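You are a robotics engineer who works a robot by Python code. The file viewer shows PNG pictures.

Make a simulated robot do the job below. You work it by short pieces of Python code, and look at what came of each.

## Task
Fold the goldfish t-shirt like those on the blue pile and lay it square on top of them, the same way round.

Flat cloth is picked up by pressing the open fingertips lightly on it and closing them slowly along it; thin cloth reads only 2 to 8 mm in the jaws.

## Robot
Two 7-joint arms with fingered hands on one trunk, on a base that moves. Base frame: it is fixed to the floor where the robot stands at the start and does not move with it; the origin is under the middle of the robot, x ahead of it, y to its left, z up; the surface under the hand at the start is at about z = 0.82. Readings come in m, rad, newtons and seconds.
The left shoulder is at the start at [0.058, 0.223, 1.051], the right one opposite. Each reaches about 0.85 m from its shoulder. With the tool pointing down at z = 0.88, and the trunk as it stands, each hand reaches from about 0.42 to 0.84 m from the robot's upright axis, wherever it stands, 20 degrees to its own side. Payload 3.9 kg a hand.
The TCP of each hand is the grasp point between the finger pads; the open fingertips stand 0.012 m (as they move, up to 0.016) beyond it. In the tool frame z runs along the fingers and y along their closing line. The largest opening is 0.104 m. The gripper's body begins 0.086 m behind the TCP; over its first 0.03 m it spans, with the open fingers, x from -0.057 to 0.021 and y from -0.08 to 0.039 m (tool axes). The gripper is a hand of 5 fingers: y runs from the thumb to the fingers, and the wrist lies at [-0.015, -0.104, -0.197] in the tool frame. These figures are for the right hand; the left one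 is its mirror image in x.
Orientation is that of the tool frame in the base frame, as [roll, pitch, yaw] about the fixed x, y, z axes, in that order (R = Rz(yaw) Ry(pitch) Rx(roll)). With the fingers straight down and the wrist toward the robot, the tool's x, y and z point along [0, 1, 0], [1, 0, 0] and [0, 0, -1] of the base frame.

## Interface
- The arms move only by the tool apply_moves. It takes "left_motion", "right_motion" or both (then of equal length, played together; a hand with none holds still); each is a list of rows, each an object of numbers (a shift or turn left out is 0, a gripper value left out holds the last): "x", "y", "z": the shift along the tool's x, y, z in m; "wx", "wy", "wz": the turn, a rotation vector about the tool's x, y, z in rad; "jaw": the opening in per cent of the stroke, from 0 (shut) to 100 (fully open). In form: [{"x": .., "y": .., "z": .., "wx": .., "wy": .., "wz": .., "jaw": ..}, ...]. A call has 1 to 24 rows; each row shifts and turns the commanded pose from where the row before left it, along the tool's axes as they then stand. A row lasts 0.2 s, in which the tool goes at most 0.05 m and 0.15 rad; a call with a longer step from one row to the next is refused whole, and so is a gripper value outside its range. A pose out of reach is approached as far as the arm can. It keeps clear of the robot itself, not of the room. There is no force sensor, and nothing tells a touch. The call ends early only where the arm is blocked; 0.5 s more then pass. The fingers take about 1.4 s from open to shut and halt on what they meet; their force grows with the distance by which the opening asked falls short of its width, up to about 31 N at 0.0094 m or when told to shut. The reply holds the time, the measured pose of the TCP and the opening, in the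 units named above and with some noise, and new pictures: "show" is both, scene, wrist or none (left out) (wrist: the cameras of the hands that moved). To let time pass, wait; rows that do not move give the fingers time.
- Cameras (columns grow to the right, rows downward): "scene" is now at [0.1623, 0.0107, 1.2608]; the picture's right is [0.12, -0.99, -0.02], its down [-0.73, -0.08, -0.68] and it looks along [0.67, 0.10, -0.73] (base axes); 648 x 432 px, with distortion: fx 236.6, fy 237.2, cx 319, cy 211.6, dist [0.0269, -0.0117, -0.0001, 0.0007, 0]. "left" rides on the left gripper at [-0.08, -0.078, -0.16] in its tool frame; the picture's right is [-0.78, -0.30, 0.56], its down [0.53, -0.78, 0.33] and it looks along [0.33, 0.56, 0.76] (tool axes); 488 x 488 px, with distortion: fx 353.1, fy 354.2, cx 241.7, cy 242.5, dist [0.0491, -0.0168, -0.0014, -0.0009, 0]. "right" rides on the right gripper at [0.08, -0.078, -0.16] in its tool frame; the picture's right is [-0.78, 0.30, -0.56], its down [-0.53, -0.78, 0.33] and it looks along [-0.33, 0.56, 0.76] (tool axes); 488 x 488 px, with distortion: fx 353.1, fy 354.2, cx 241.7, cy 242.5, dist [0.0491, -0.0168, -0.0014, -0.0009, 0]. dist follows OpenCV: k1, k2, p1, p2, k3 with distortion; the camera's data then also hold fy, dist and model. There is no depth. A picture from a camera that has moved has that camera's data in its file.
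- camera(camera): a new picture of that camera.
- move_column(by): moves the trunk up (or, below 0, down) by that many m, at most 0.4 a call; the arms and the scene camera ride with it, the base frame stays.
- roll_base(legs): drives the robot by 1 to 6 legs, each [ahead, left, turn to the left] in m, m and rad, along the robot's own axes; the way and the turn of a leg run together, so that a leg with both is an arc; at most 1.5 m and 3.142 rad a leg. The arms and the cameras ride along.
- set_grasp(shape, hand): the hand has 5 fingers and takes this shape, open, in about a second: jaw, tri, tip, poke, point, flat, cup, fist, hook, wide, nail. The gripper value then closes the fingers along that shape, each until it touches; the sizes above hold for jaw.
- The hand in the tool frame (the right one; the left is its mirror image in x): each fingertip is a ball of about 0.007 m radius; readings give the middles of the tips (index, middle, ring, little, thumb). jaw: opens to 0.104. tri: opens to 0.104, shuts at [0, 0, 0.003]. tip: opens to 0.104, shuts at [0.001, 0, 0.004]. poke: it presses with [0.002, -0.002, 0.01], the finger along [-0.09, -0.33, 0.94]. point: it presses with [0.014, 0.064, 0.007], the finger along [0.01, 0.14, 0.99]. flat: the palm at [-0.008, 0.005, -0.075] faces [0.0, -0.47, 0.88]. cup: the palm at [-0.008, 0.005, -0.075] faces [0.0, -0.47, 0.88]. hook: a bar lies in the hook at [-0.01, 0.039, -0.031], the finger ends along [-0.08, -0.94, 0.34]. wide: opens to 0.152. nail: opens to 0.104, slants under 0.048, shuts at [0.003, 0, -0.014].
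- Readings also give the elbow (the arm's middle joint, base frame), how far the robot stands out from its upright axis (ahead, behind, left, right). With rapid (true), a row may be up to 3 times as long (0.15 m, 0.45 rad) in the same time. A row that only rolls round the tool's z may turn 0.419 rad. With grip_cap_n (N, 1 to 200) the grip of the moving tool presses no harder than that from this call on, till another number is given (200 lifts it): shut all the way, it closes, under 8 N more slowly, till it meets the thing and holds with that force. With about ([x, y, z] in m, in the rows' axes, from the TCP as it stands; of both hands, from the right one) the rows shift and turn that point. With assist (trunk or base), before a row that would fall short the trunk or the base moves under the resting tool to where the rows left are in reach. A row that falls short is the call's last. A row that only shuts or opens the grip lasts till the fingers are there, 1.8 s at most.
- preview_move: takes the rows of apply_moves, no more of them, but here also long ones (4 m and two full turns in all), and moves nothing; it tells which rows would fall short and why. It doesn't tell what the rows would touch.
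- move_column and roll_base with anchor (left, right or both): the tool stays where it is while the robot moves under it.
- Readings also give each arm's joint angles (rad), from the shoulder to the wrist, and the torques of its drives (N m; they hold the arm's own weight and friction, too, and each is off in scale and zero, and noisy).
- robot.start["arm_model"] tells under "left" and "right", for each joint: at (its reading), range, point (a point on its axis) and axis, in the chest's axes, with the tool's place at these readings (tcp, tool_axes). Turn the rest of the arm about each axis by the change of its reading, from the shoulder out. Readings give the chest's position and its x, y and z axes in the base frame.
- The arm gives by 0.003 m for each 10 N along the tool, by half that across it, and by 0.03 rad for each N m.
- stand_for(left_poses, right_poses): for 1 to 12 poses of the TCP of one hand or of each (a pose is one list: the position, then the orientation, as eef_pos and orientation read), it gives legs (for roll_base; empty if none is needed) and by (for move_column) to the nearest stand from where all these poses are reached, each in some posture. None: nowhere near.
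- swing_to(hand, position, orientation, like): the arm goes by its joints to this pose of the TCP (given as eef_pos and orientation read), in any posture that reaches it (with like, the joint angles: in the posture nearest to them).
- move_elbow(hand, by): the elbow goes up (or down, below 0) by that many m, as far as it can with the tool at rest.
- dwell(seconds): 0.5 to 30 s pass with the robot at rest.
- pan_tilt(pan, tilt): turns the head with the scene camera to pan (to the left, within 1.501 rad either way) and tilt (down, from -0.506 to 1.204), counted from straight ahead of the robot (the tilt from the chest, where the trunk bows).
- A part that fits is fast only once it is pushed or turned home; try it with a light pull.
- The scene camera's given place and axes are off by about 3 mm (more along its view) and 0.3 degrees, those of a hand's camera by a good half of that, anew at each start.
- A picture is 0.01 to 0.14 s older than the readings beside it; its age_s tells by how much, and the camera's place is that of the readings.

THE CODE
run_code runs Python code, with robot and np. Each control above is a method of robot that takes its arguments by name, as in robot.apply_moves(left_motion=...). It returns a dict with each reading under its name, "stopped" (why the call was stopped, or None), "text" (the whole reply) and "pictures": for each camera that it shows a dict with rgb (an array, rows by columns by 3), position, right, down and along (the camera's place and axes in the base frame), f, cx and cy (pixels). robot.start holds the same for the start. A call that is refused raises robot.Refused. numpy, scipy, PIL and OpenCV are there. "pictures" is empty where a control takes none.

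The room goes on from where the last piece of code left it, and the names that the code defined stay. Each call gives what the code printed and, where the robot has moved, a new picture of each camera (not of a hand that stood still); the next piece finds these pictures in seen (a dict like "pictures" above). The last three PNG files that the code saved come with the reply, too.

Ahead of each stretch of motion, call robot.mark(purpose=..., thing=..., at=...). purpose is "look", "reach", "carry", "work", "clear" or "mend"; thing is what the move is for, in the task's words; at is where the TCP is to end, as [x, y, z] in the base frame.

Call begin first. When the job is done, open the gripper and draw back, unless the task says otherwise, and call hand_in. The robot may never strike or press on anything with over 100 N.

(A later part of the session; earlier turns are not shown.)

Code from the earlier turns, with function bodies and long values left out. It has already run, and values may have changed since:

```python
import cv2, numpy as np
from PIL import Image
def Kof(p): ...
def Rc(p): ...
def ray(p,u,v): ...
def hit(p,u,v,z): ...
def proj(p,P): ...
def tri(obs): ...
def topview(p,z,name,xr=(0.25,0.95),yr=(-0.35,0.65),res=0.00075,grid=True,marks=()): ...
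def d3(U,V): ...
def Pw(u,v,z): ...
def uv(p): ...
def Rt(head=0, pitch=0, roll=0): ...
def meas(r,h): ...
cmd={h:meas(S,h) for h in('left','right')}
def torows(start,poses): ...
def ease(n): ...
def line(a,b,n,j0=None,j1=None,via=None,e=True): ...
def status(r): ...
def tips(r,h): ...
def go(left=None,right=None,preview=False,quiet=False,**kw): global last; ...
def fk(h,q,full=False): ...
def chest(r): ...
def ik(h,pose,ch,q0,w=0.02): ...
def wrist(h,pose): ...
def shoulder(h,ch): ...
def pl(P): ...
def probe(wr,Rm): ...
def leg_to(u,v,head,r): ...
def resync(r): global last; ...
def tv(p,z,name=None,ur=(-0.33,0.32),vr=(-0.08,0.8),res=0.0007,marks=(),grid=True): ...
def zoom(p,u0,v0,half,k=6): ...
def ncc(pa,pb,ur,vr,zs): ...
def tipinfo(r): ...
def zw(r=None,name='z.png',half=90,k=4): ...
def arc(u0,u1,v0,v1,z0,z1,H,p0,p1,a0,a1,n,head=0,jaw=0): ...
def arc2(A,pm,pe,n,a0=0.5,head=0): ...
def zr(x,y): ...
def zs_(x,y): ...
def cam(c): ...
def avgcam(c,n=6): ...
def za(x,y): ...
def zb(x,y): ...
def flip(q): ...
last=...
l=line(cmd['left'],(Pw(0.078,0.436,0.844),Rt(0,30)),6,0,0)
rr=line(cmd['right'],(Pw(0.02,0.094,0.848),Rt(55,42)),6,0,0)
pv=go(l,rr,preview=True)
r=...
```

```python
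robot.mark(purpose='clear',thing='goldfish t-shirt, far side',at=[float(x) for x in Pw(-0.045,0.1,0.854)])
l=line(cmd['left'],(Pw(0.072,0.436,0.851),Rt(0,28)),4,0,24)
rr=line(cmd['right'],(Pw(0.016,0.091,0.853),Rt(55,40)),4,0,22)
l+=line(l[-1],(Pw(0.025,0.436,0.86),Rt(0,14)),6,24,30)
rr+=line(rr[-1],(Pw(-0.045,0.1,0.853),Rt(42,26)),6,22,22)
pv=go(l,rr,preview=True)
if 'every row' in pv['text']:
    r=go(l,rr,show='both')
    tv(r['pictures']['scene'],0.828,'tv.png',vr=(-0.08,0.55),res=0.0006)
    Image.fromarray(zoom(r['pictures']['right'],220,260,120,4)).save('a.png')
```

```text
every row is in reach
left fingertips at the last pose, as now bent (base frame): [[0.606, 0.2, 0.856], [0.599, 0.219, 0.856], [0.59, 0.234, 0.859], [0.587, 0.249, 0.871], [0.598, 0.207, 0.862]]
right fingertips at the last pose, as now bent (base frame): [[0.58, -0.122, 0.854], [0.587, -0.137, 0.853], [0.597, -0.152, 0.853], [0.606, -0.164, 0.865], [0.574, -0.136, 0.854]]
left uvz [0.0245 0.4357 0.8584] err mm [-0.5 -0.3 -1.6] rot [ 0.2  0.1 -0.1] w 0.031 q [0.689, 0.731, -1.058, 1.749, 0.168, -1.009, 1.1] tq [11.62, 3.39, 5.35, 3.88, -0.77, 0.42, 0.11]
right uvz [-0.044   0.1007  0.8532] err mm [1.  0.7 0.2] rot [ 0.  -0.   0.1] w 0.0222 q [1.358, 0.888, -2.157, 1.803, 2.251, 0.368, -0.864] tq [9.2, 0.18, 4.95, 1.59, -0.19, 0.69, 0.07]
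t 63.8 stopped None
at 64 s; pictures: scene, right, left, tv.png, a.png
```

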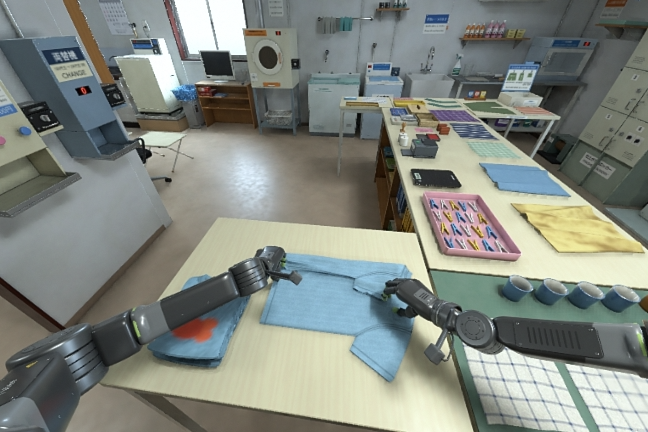

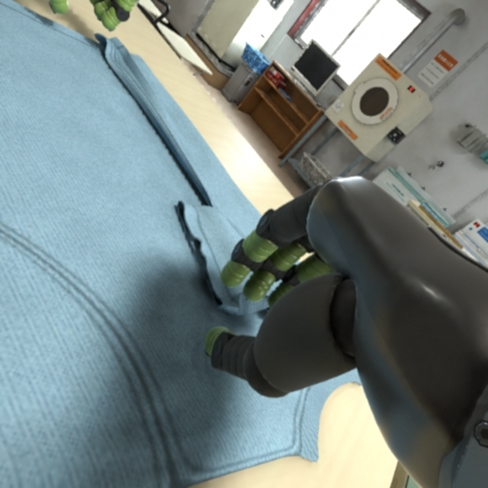

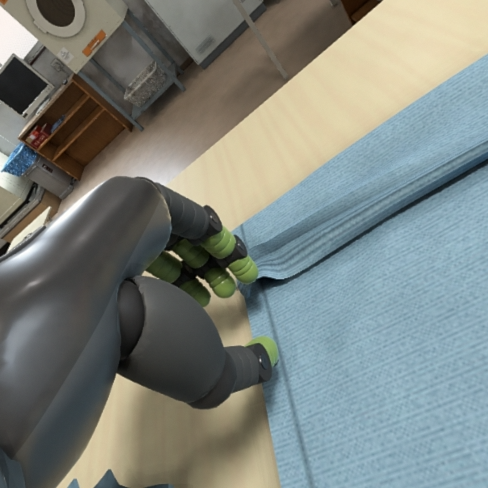

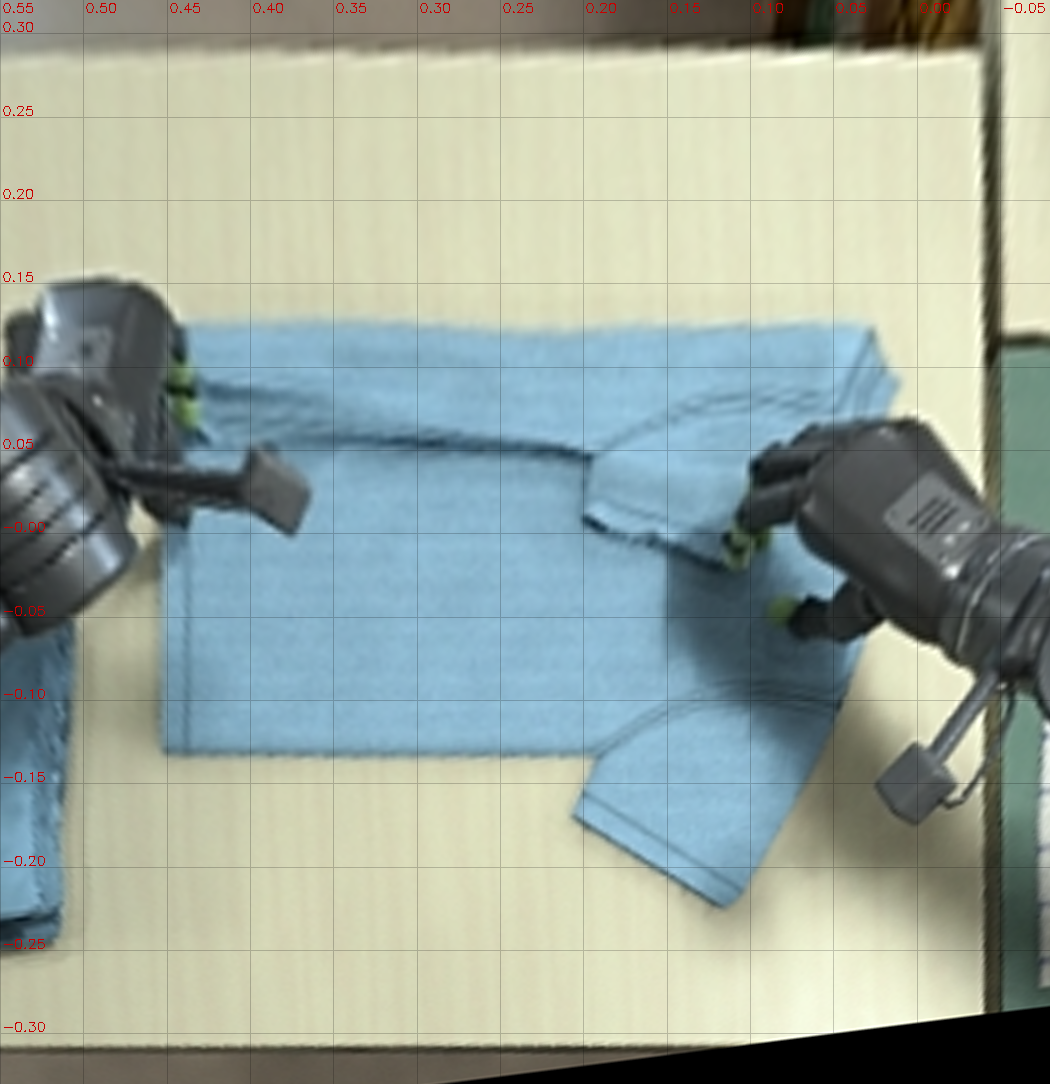

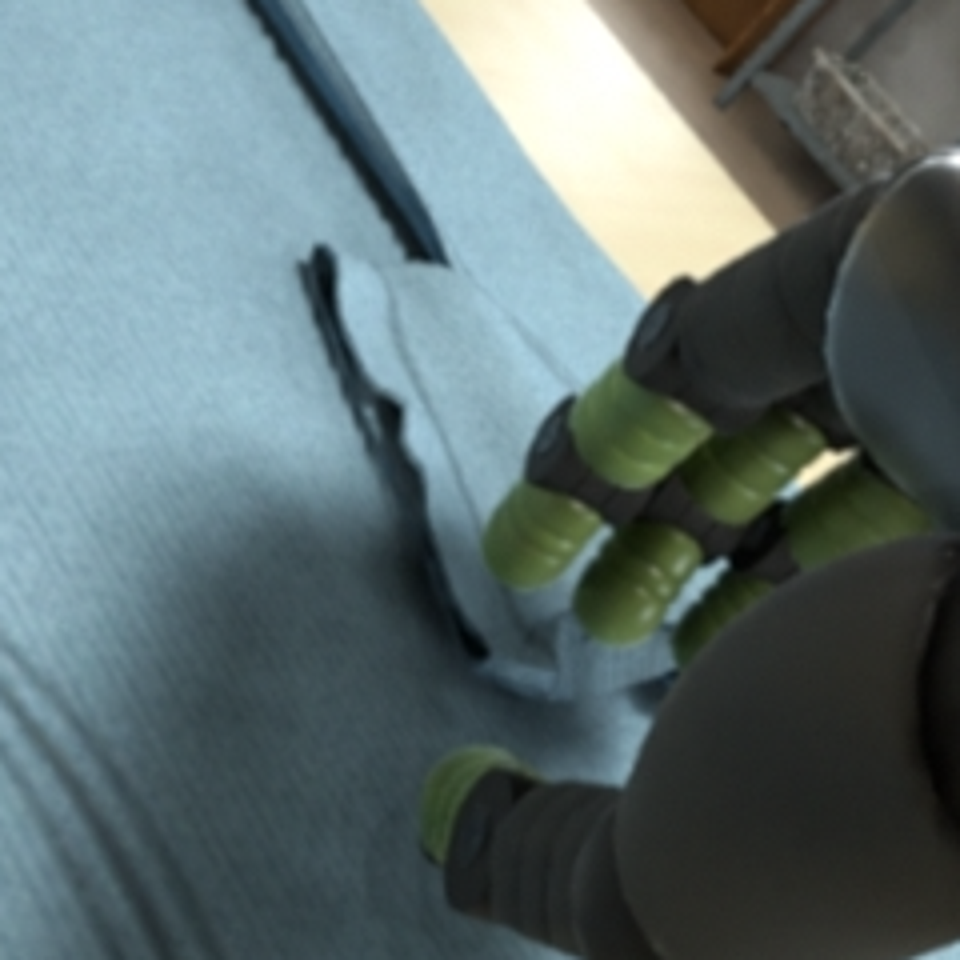

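```python
Lh=(Pw(-0.113,0.43,0.858),Rt()); Rh=(Pw(-0.204,0.122,0.858),Rt())
l=line(cmd['left'],Lh,11,30,38,via=Pw(-0.06,0.433,0.93)); rr=line(cmd['right'],Rh,11,22,38,via=Pw(-0.13,0.11,0.94))
Lp=[(Pw(-0.113,0.43,0.831),Rt(),38),(Pw(-0.056,0.43,0.875),Rt(0,-15),0),(Pw(0.0,0.43,0.845),Rt(0,-30),0)]
Rp=[(Pw(-0.204,0.122,0.831),Rt(),38),(Pw(-0.056,0.122,0.94),Rt(0,-20),0),(Pw(0.075,0.122,0.85),Rt(0,-25),0)]
go(l+Lp,rr+Rp,preview=True)
ch=chest(last)
print([np.round(np.linalg.norm(wrist('right',P)-shoulder('right',ch)),3) for P in Rp])
```

```text
right hand would fall short: row 5, 6, 7, 8, 9, 10, 11, 12, 13, 14 (row 5: joint 3, 5 at its end (1 is at the shoulder); short by 0.016 m and 0.087 rad; another posture of the arm reaches the last pose; with assist the robot looks for a place from which the rows are in reach)
left fingertips at the last pose, as now bent (base frame): [[0.587, 0.193, 0.829], [0.585, 0.21, 0.829], [0.585, 0.227, 0.832], [0.59, 0.243, 0.841], [0.548, 0.193, 0.853]]
right fingertips at the last pose, as now bent (base frame): [[0.705, -0.088, 0.838], [0.707, -0.105, 0.838], [0.711, -0.121, 0.841], [0.721, -0.136, 0.852], [0.672, -0.099, 0.855]]
[np.float64(0.303), np.float64(0.434), np.float64(0.598)]
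at 64 s; pictures: scene
```

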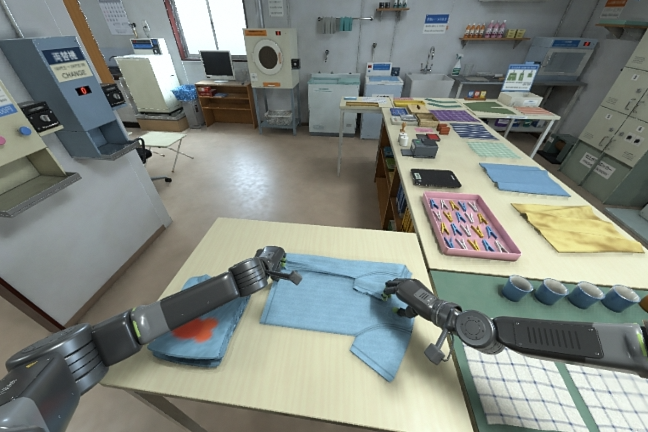

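```python
robot.mark(purpose='reach',thing='goldfish t-shirt, near sleeve and hem corner',at=[float(x) for x in Pw(-0.204,0.122,0.831)])
Lh=(Pw(-0.113,0.43,0.875),Rt())
l=line(cmd['left'],Lh,7,30,38,via=Pw(-0.04,0.433,0.915)); rr=line(cmd['right'],(Pw(-0.075,0.105,0.915),Rt(40,22)),7,22,38,via=Pw(-0.05,0.1,0.89))
H=(Pw(-0.204,0.122,0.895),Rt())
qH,e1,e2,el=ik('right',H,ch,np.array([0.9,0.7,-1.1,2.2,0.6,-1.5,1.2])); print(np.round(qH,2),e1,e2,np.round(uv(el),3))
pv=go(l,rr,preview=True)
if 'every row' in pv['text']:
    r=go(l,rr)
    qn=np.array(r['right_joint angles'])
    for t in np.linspace(0,1,6):
        p,Q=fk('right',qn*(1-t)+qH*t); print(np.round(uv(ch[0]+ch[1]@p),3))
    r=robot.swing_to(hand='right',position=pl(H)[:3],orientation=pl(H)[3:],like=[float(x) for x in qH]); last=r; cmd['right']=H; status(r)
    Lp=[(Pw(-0.113,0.43,0.831),Rt(),38),(Pw(-0.056,0.43,0.875),Rt(0,-15),0),(Pw(0.0,0.43,0.845),Rt(0,-30),0)]
    go(Lp,Rp,preview=True)
    a=tv(cam('left'),0.826,None,(-0.25,0.0),(0.3,0.55),0.0004,marks=tips(r,'left'));b=tv(cam('right'),0.826,None,(-0.28,-0.03),(0.0,0.25),0.0004,marks=tips(r,'right'))
    Image.fromarray(np.hstack([a[:620],b[:620]])).save('a.png')
    tv(cam('scene'),0.828,'tv.png',vr=(-0.08,0.55),res=0.0006)
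```

```text
[ 0.68  0.73 -1.31  2.42  0.2  -1.71  1.4 ] 1.1582089547368483e-05 0.0001067215495543349 [-0.339 -0.19   1.043]
every row is in reach
left fingertips at the last pose, as now bent (base frame): [[0.48, 0.178, 0.87], [0.478, 0.194, 0.87], [0.476, 0.211, 0.874], [0.476, 0.226, 0.886], [0.435, 0.177, 0.871]]
right fingertips at the last pose, as now bent (base frame): [[0.553, -0.117, 0.918], [0.565, -0.129, 0.918], [0.577, -0.14, 0.921], [0.587, -0.153, 0.934], [0.534, -0.148, 0.905]]
left uvz [-0.115   0.4299  0.8738] err mm [-2.  -0.1 -1.2] rot [ 0.   0.3 -0.2] w 0.0387 q [0.632, 0.904, -1.082, 2.164, 0.375, -1.332, 1.157] tq [9.75, 4.62, 5.0, 3.57, -0.61, 0.22, 0.09]
right uvz [-0.0753  0.1045  0.9163] err mm [-0.3 -0.5  1.3] rot [ 0.1 -0.1  0.3] w 0.0386 q [1.721, 0.881, -2.428, 2.066, 2.674, 0.478, -1.091] tq [9.2, -1.05, 4.7, 1.33, -0.37, 0.45, 0.09]
t 65.8 stopped None
[-0.075  0.104  0.916]
[-0.216  0.211  0.922]
[-0.322  0.217  0.908]
[-0.339  0.191  0.876]
[-0.283  0.167  0.863]
[-0.204  0.122  0.895]
left uvz [-0.1149  0.4298  0.8736] err mm [-1.9 -0.2 -1.4] rot [ 0.   0.3 -0.2] w 0.039 q [0.632, 0.904, -1.08, 2.166, 0.375, -1.332, 1.157] tq [9.24, 5.18, 5.31, 3.79, -0.7, 0.29, 0.11]
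right uvz [-0.2045  0.1215  0.8957] err mm [-0.5 -0.5  0.7] rot [ 0.1 -0.  -0. ] w 0.0386 q [0.665, 0.737, -1.299, 2.421, 0.194, -1.703, 1.395] tq [6.46, 1.0, 3.77, 4.01, -0.65, 0.21, 0.05]
t 69.6 stopped None
every row is in reach
left fingertips at the last pose, as now bent (base frame): [[0.59, 0.194, 0.827], [0.589, 0.211, 0.827], [0.588, 0.228, 0.83], [0.594, 0.244, 0.839], [0.545, 0.193, 0.855]]
right fingertips at the last pose, as now bent (base frame): [[0.712, -0.087, 0.835], [0.714, -0.104, 0.835], [0.719, -0.119, 0.837], [0.728, -0.134, 0.849], [0.665, -0.1, 0.859]]
at 70 s; pictures: scene, right, left, a.png, tv.png
```

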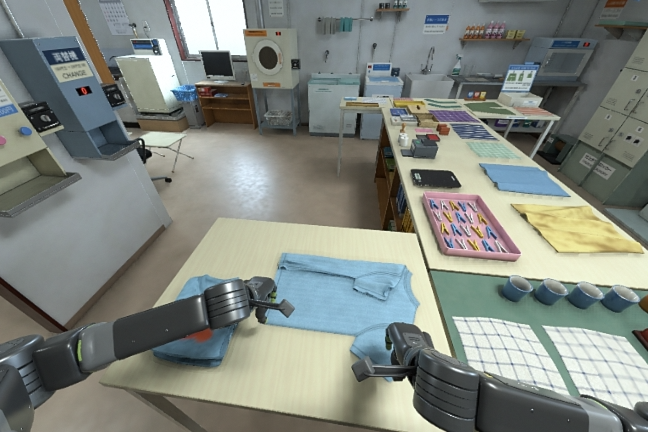

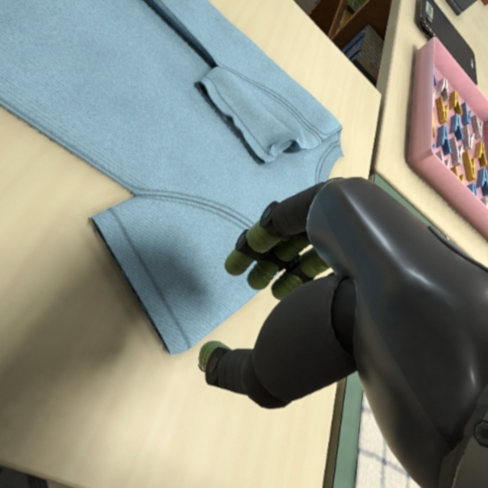

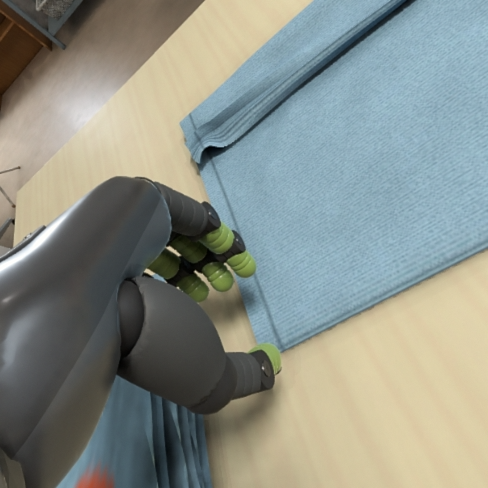

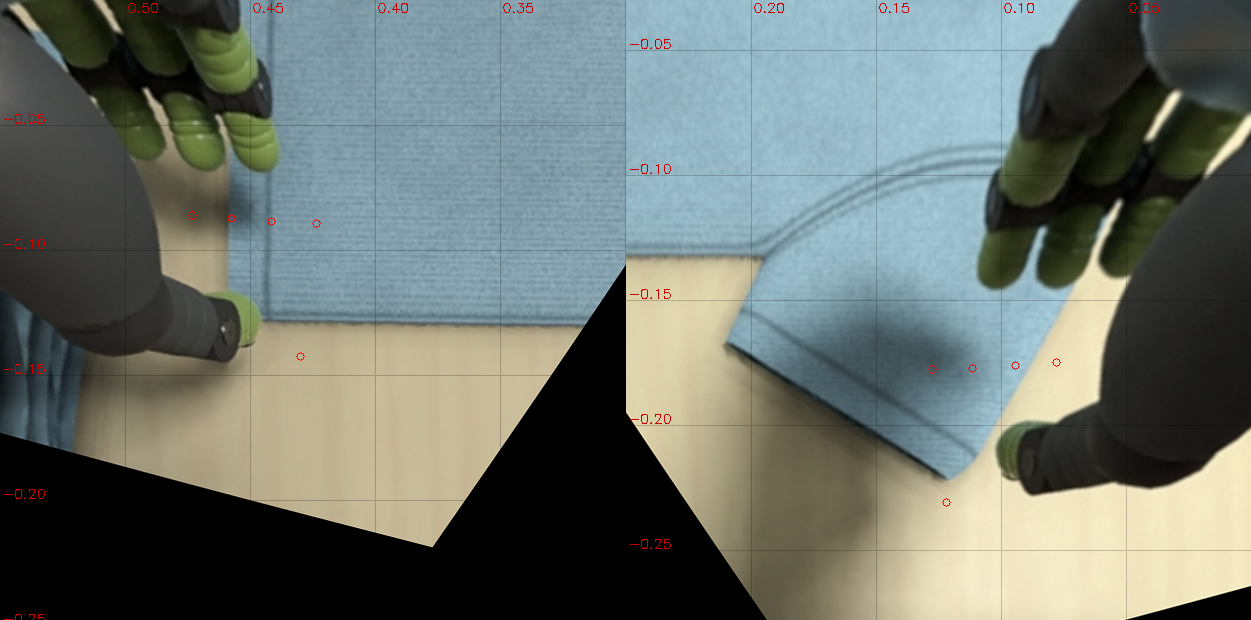

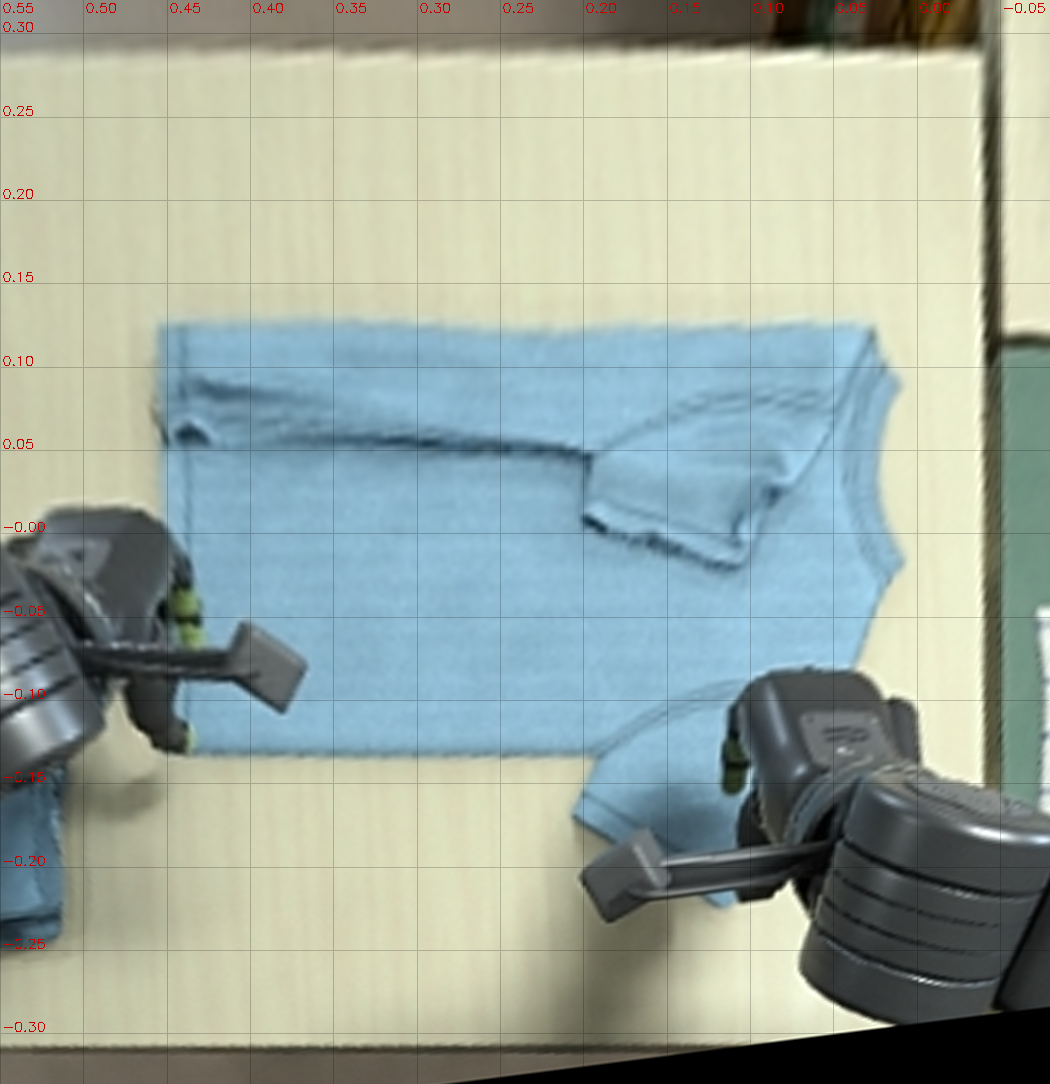

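```python
GL=(Pw(-0.109,0.434,0.8315),Rt()); GR=(Pw(-0.203,0.124,0.830),Rt())
l=line(cmd['left'],GL,6,38,38); rr=line(cmd['right'],GR,6,38,38)
r=go(l,rr); tipinfo(r)
```

```text
left uvz [-0.1128  0.4341  0.8331] err mm [-3.8  0.1  1.6] rot [ 0.1 -0.  -0.2] w 0.0393 q [0.564, 0.883, -1.105, 2.068, 0.29, -1.222, 1.166] tq [7.17, 4.99, 3.8, 3.31, -0.34, 0.14, 0.07]
right uvz [-0.2032  0.1243  0.8329] err mm [-0.2  0.3  2.9] rot [ 0.3 -0.5  0.3] w 0.0391 q [0.56, 0.737, -1.365, 2.274, 0.038, -1.527, 1.417] tq [3.81, 2.59, 2.45, 3.32, 0.04, 0.07, 0.03]
t 71.2 stopped None
left [[-0.087, 0.4278, 0.8298], [-0.087, 0.445, 0.8304], [-0.0851, 0.4618, 0.8329], [-0.1402, 0.4344, 0.8309]] tool z [0.0033, 0.0027, 0.0002, -0.0117, 0.0022]
right [[-0.1762, 0.1306, 0.8299], [-0.1765, 0.1131, 0.8298], [-0.1747, 0.0975, 0.832], [-0.2295, 0.1247, 0.8293]] tool z [0.0033, 0.0033, 0.0011, -0.0123, 0.0033]
at 71 s; pictures: scene, right, left
```

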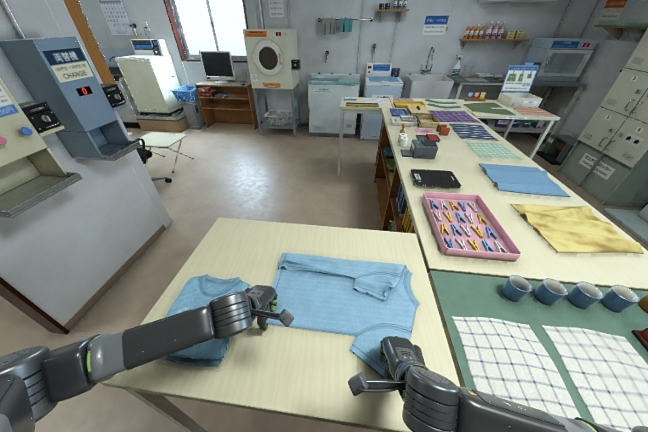

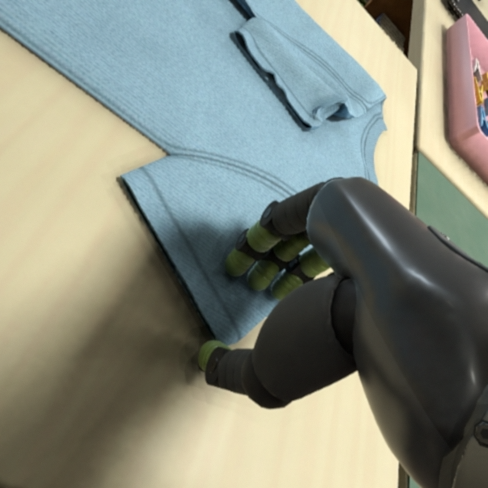

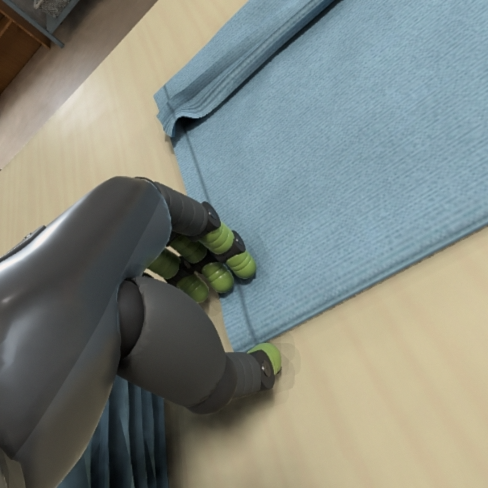

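```python
robot.mark(purpose='work',thing='goldfish t-shirt, pinch the near sleeve and hem corner',at=[float(x) for x in Pw(-0.189,0.124,0.831)])
l=line(cmd['left'],(Pw(-0.095,0.434,0.832),Rt()),8,38,0,e=False); rr=line(cmd['right'],(Pw(-0.189,0.124,0.831),Rt()),8,38,0,e=False)
l.append(l[-1]); rr.append(rr[-1])
r=go(l,rr,show='both'); tipinfo(r); zw()
tv(r['pictures']['scene'],0.828,'tv.png',vr=(-0.08,0.55),res=0.0006);
```

```text
left uvz [-0.0957  0.4337  0.8348] err mm [-0.7 -0.3  2.8] rot [ 0.1  0.2 -0.2] w 0.0001 q [0.592, 0.86, -1.094, 2.021, 0.323, -1.213, 1.134] tq [7.9, 4.68, 3.67, 3.11, -0.17, -0.02, 0.03]
right uvz [-0.1896  0.1238  0.8333] err mm [-0.6 -0.2  2.3] rot [ 0.2 -0.2  0.2] w 0.0059 q [0.579, 0.728, -1.344, 2.241, 0.077, -1.511, 1.396] tq [5.33, 1.87, 3.19, 4.07, -0.24, 0.29, 0.1]
t 73.5 stopped None
left [[-0.0894, 0.4273, 0.8291], [-0.0922, 0.4439, 0.8295], [-0.0956, 0.4611, 0.8334], [-0.1044, 0.4345, 0.8296]] tool z [0.0057, 0.0053, 0.0015, -0.0117, 0.0052]
right [[-0.1798, 0.1294, 0.8306], [-0.182, 0.1139, 0.8305], [-0.1841, 0.097, 0.8336], [-0.1931, 0.125, 0.8334]] tool z [0.0028, 0.0028, -0.0003, -0.0119, -0.0001]
at 74 s; pictures: scene, right, left, z.png, tv.png
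```

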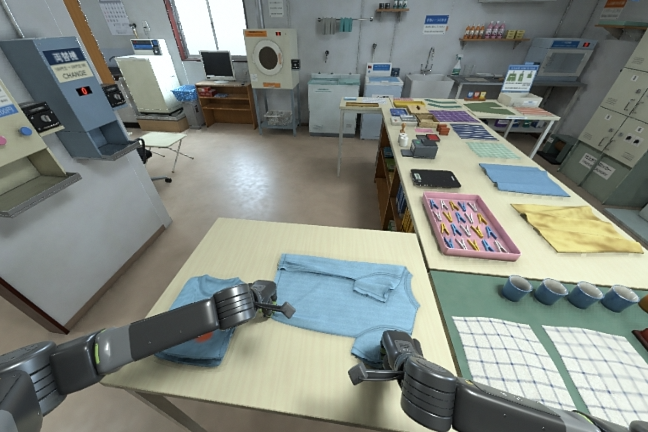

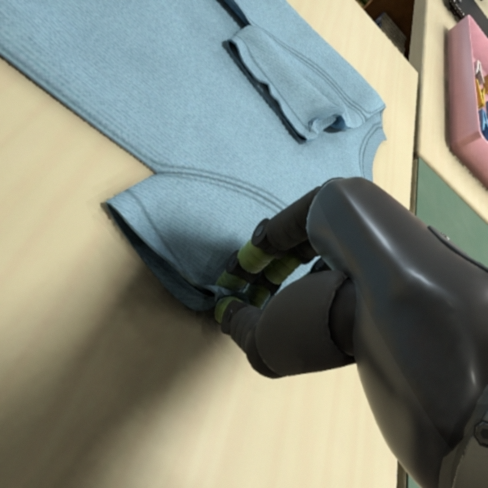

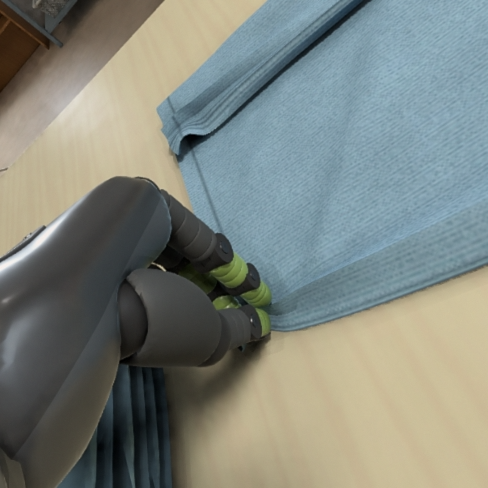

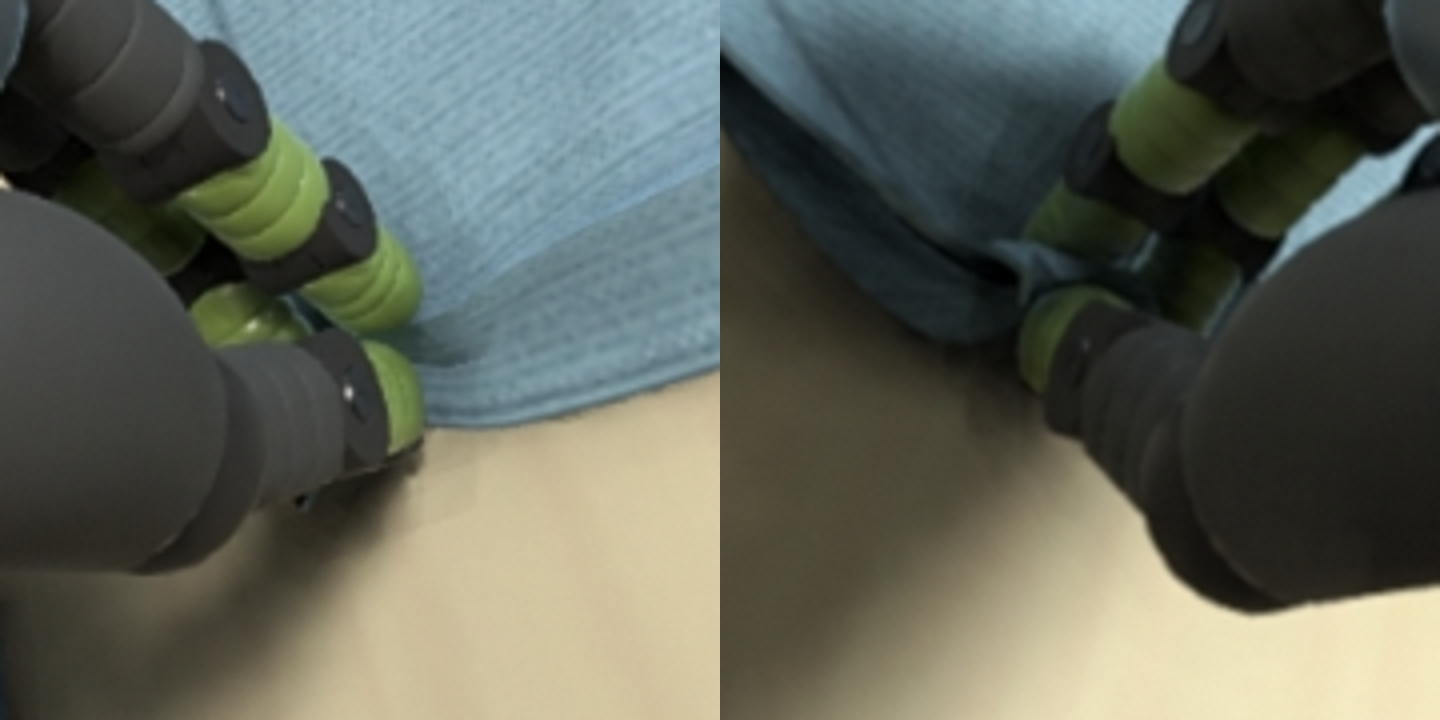

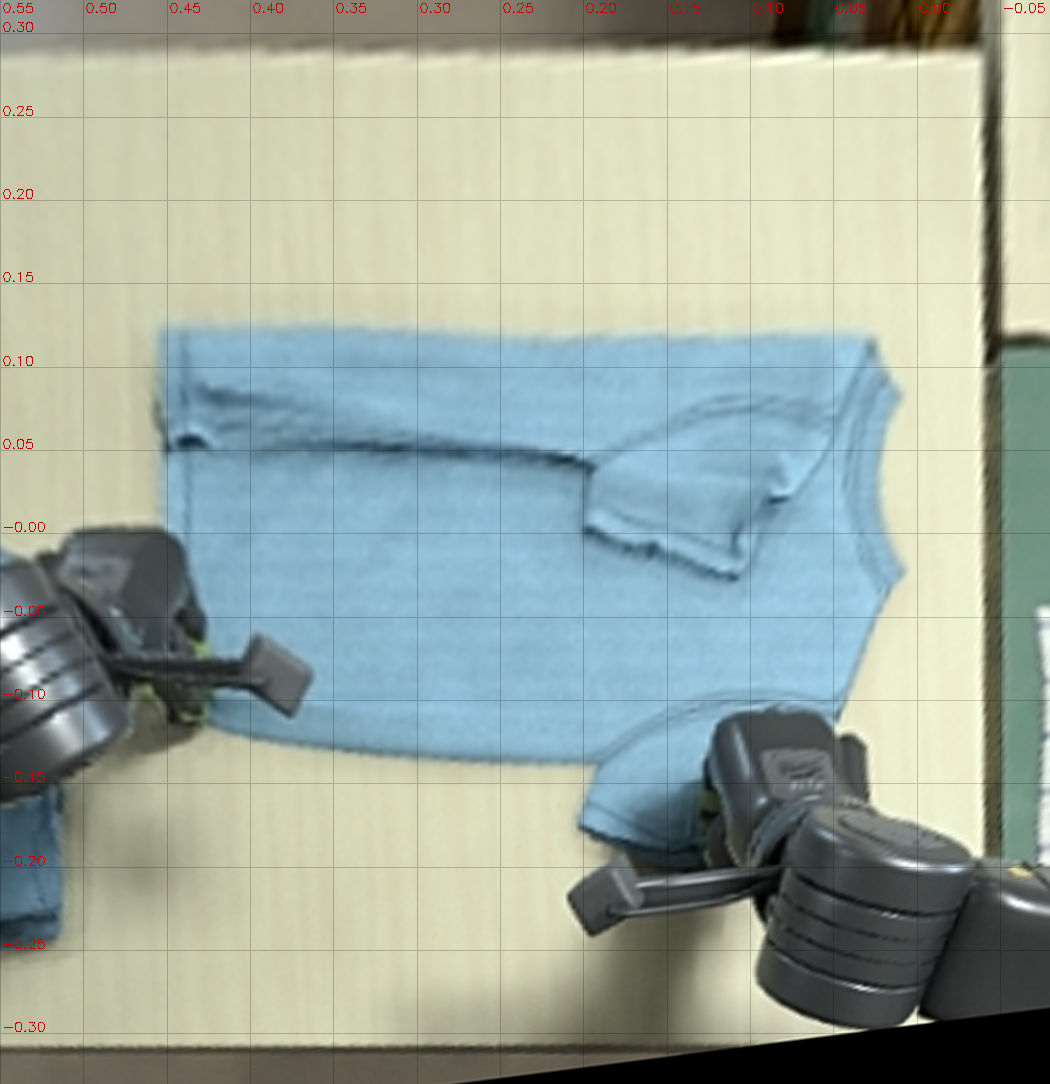

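```python
robot.mark(purpose='work',thing='goldfish t-shirt, fold the near side in',at=[float(x) for x in Pw(0.07,0.122,0.85)])
l=line(cmd['left'],(Pw(-0.087,0.434,0.857),Rt(0,-5)),4,0,0); rr=line(cmd['right'],(Pw(-0.165,0.123,0.866),Rt(0,-6)),4,0,0)
r=go(l,rr,show='both'); tipinfo(r); zw()
```

```text
left uvz [-0.0872  0.4325  0.8555] err mm [-0.2 -1.5 -1.5] rot [-0.2  0.2 -0. ] w 0.0001 q [0.679, 0.843, -1.066, 1.998, 0.501, -1.3, 1.054] tq [10.53, 4.22, 5.3, 3.34, -0.58, 0.3, 0.13]
right uvz [-0.1653  0.1225  0.8652] err mm [-0.3 -0.5 -0.8] rot [-0.1  0.1  0. ] w 0.0006 q [0.71, 0.707, -1.253, 2.21, 0.363, -1.574, 1.311] tq [7.15, 1.68, 4.48, 3.93, -0.52, 0.3, 0.06]
t 75.7 stopped None
left [[-0.0819, 0.4245, 0.8497], [-0.085, 0.439, 0.8512], [-0.0873, 0.4599, 0.8539], [-0.0936, 0.4304, 0.8521]] tool z [0.0053, 0.0041, 0.0015, -0.0117, 0.004]
right [[-0.1556, 0.1286, 0.859], [-0.1593, 0.1119, 0.8624], [-0.1642, 0.0954, 0.865], [-0.1672, 0.1251, 0.8647]] tool z [0.0051, 0.0022, 0.0001, -0.0115, 0.0007]
at 76 s; pictures: scene, right, left, z.png
```

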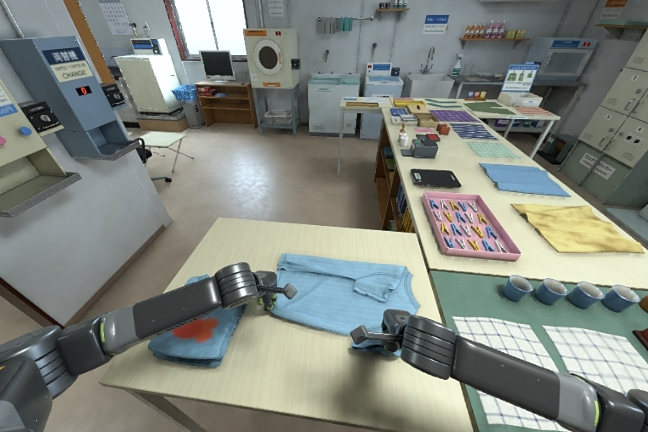

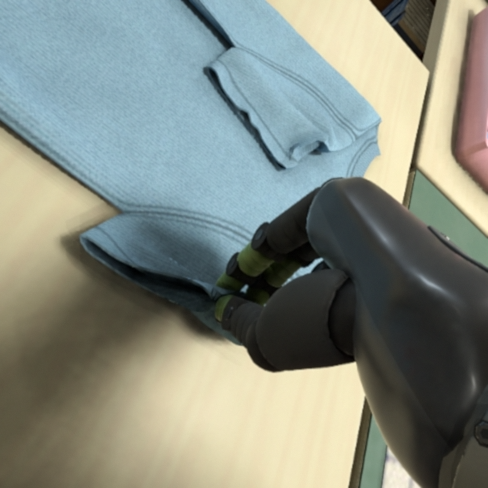

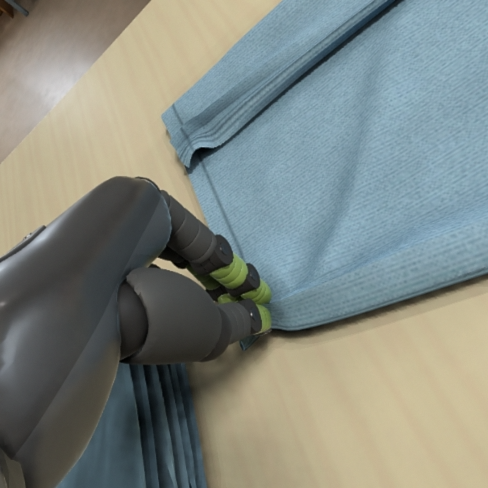

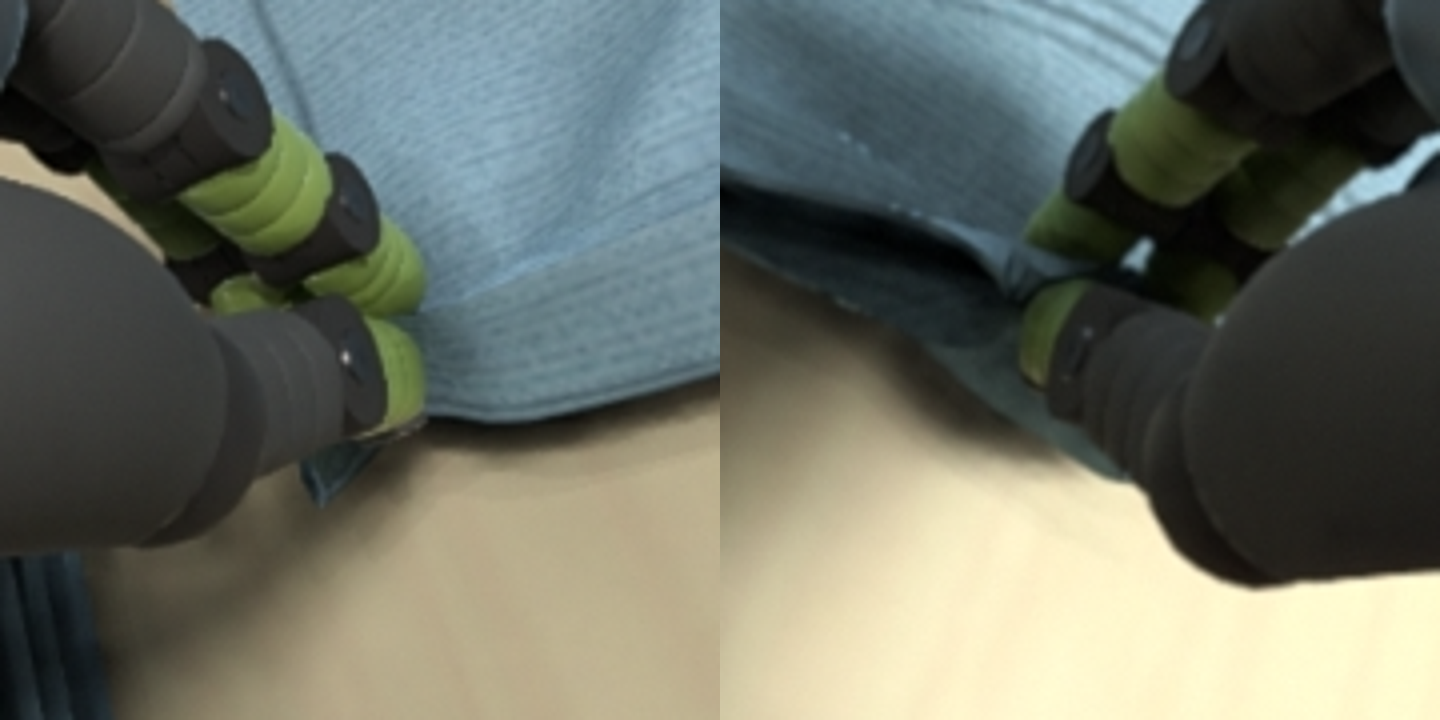

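```python
A=(Pw(-0.068,0.434,0.868),Rt(0,-22)); B=(Pw(-0.035,0.434,0.848),Rt(0,-40))
l=line(cmd['left'],A,6,0,0,e=False,via=Pw(-0.08,0.434,0.868))+line(A,B,7,0,0,via=Pw(-0.055,0.434,0.868))
A=(Pw(-0.065,0.122,0.935),Rt(0,-30)); B=(Pw(0.05,0.122,0.858),Rt(0,-32))
rr=line(cmd['right'],A,6,0,0,e=False,via=Pw(-0.11,0.122,0.935))+line(A,B,7,0,0,via=Pw(-0.025,0.122,0.935))
pv=go(l,rr,preview=True)
if 'every row' in pv['text']:
    r=go(l,rr,show='both'); tipinfo(r); zw()
    tv(r['pictures']['scene'],0.828,'tv.png',vr=(-0.08,0.55),res=0.0006)
```

```text
every row is in reach
left fingertips at the last pose, as now bent (base frame): [[0.537, 0.188, 0.84], [0.533, 0.202, 0.842], [0.529, 0.223, 0.847], [0.537, 0.239, 0.855], [0.527, 0.193, 0.848]]
right fingertips at the last pose, as now bent (base frame): [[0.67, -0.093, 0.848], [0.671, -0.109, 0.852], [0.67, -0.127, 0.857], [0.682, -0.141, 0.866], [0.663, -0.098, 0.858]]
left uvz [-0.0346  0.4332  0.849 ] err mm [ 0.4 -0.8  1. ] rot [ 0.1 -0.1 -0. ] w 0.0001 q [0.983, 0.49, -1.07, 1.206, 1.049, -1.595, 0.585] tq [14.88, 2.29, 4.59, 3.67, -0.07, 0.08, 0.12]
right uvz [0.0502 0.1206 0.8563] err mm [ 0.2 -1.4 -1.7] rot [-0.1 -0.2 -0. ] w 0.0004 q [1.122, 0.183, -1.077, 0.789, 0.934, -1.44, 0.515] tq [14.05, -1.35, 3.82, 3.47, 0.02, 0.18, 0.11]
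t 83.0 stopped None
left [[-0.0318, 0.425, 0.8408], [-0.0348, 0.4404, 0.8431], [-0.0354, 0.4606, 0.8478], [-0.0412, 0.4311, 0.8495]] tool z [0.0045, 0.0047, 0.0015, -0.0117, 0.0039]
right [[0.0562, 0.1267, 0.8465], [0.0544, 0.11, 0.8511], [0.0511, 0.0935, 0.8557], [0.0483, 0.1232, 0.8566]] tool z [0.0051, 0.0022, 0.0001, -0.0115, 0.0007]
at 83 s; pictures: scene, right, left, z.png, tv.png
```

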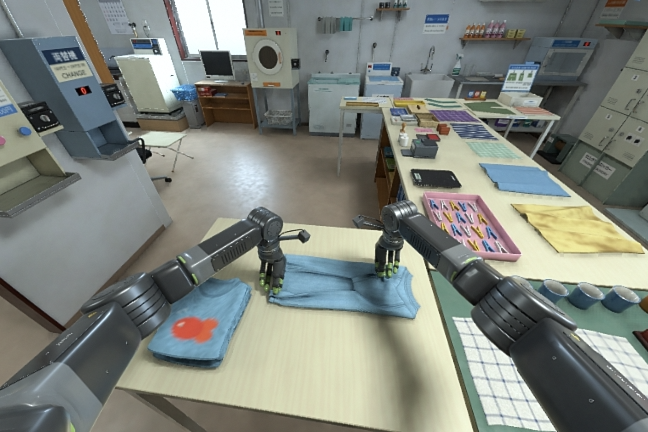

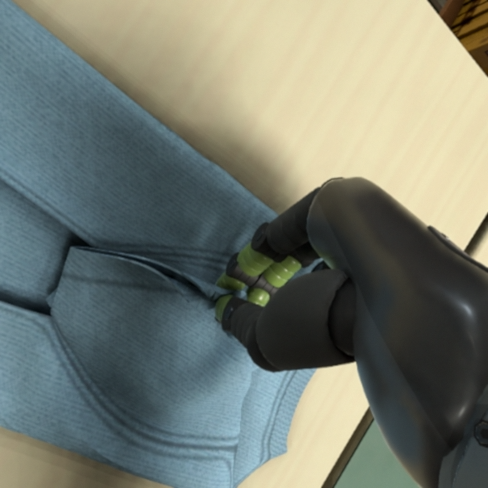

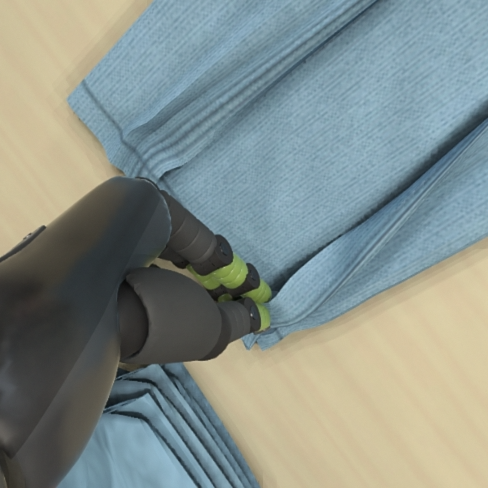

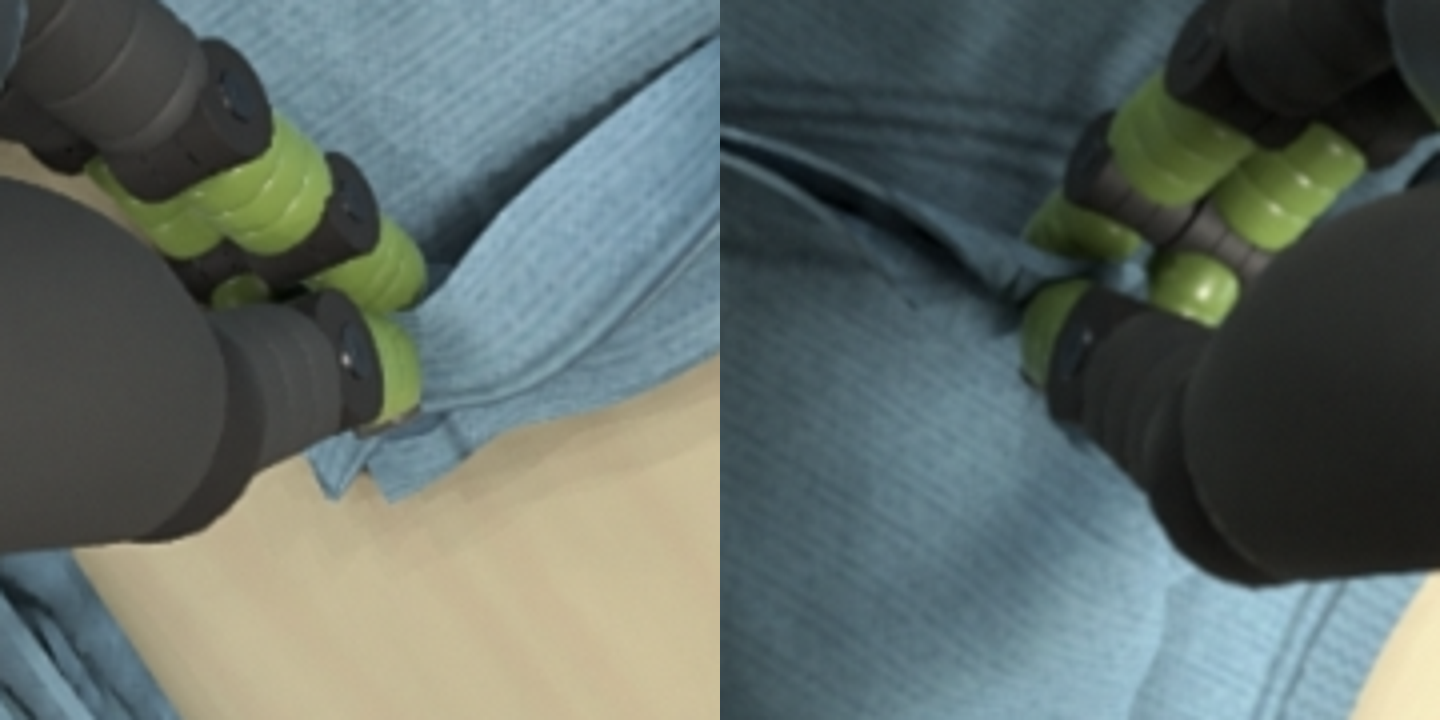

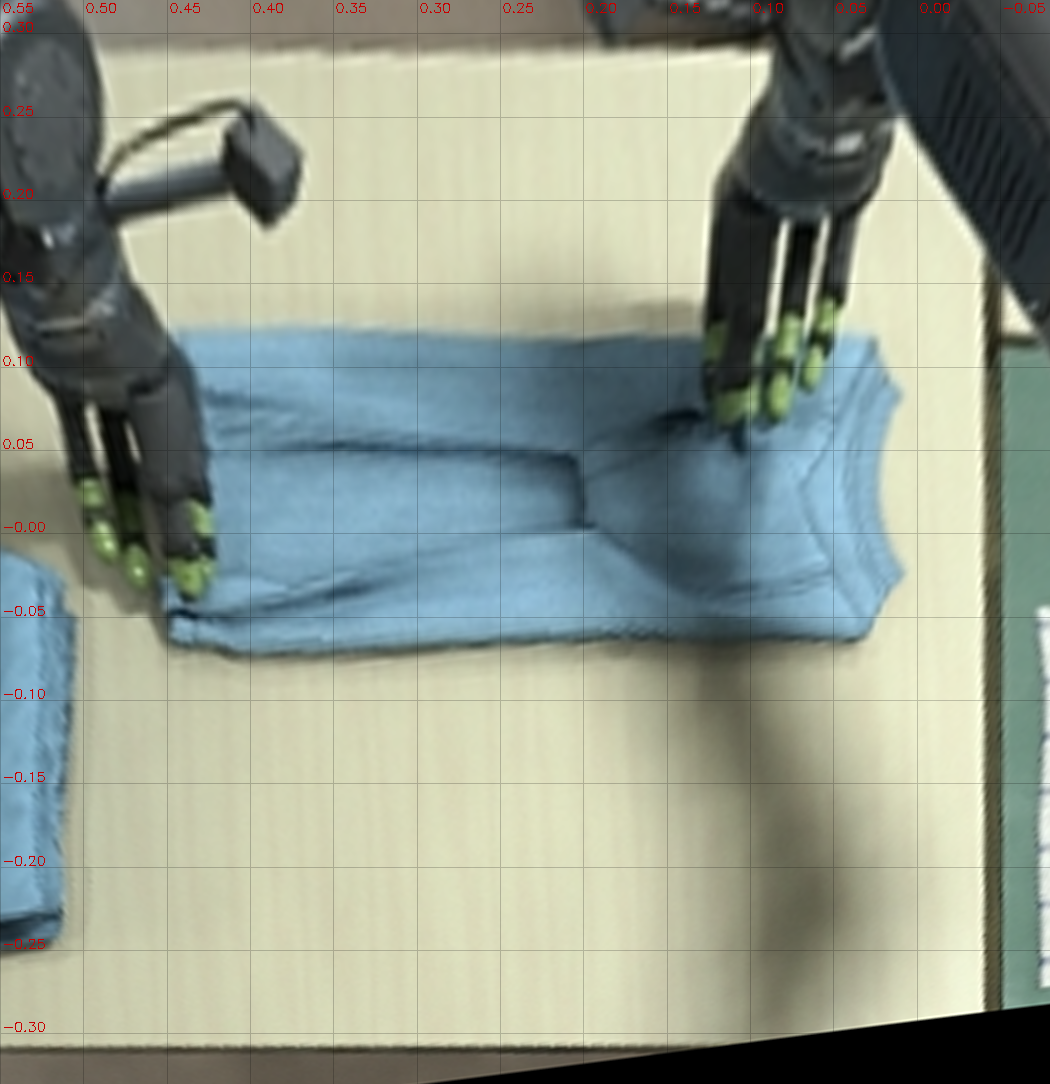

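```python
l=line(cmd['left'],(Pw(-0.011,0.435,0.847),Rt(0,-42)),4,0,0); rr=line(cmd['right'],(Pw(0.054,0.123,0.856),Rt(0,-32)),4,0,0)
r=go(l,rr,show='both'); zw()
tv(r['pictures']['scene'],0.828,'tv.png',vr=(-0.08,0.55),res=0.0006);
```

```text
left uvz [-0.0124  0.4346  0.8453] err mm [-1.4 -0.4 -1.7] rot [0.2 0.1 0.1] w 0.0001 q [1.037, 0.405, -1.073, 1.002, 1.056, -1.592, 0.487] tq [16.4, 1.55, 4.32, 3.53, 0.02, -0.01, 0.05]
right uvz [0.0537 0.1223 0.8535] err mm [-0.3 -0.7 -2.5] rot [-0.1 -0.  -0.2] w 0.0004 q [1.129, 0.164, -1.075, 0.75, 0.932, -1.429, 0.503] tq [13.18, -0.86, 3.45, 3.72, -0.1, 0.11, 0.1]
t 85.1 stopped None
at 85 s; pictures: scene, right, left, z.png, tv.png
```

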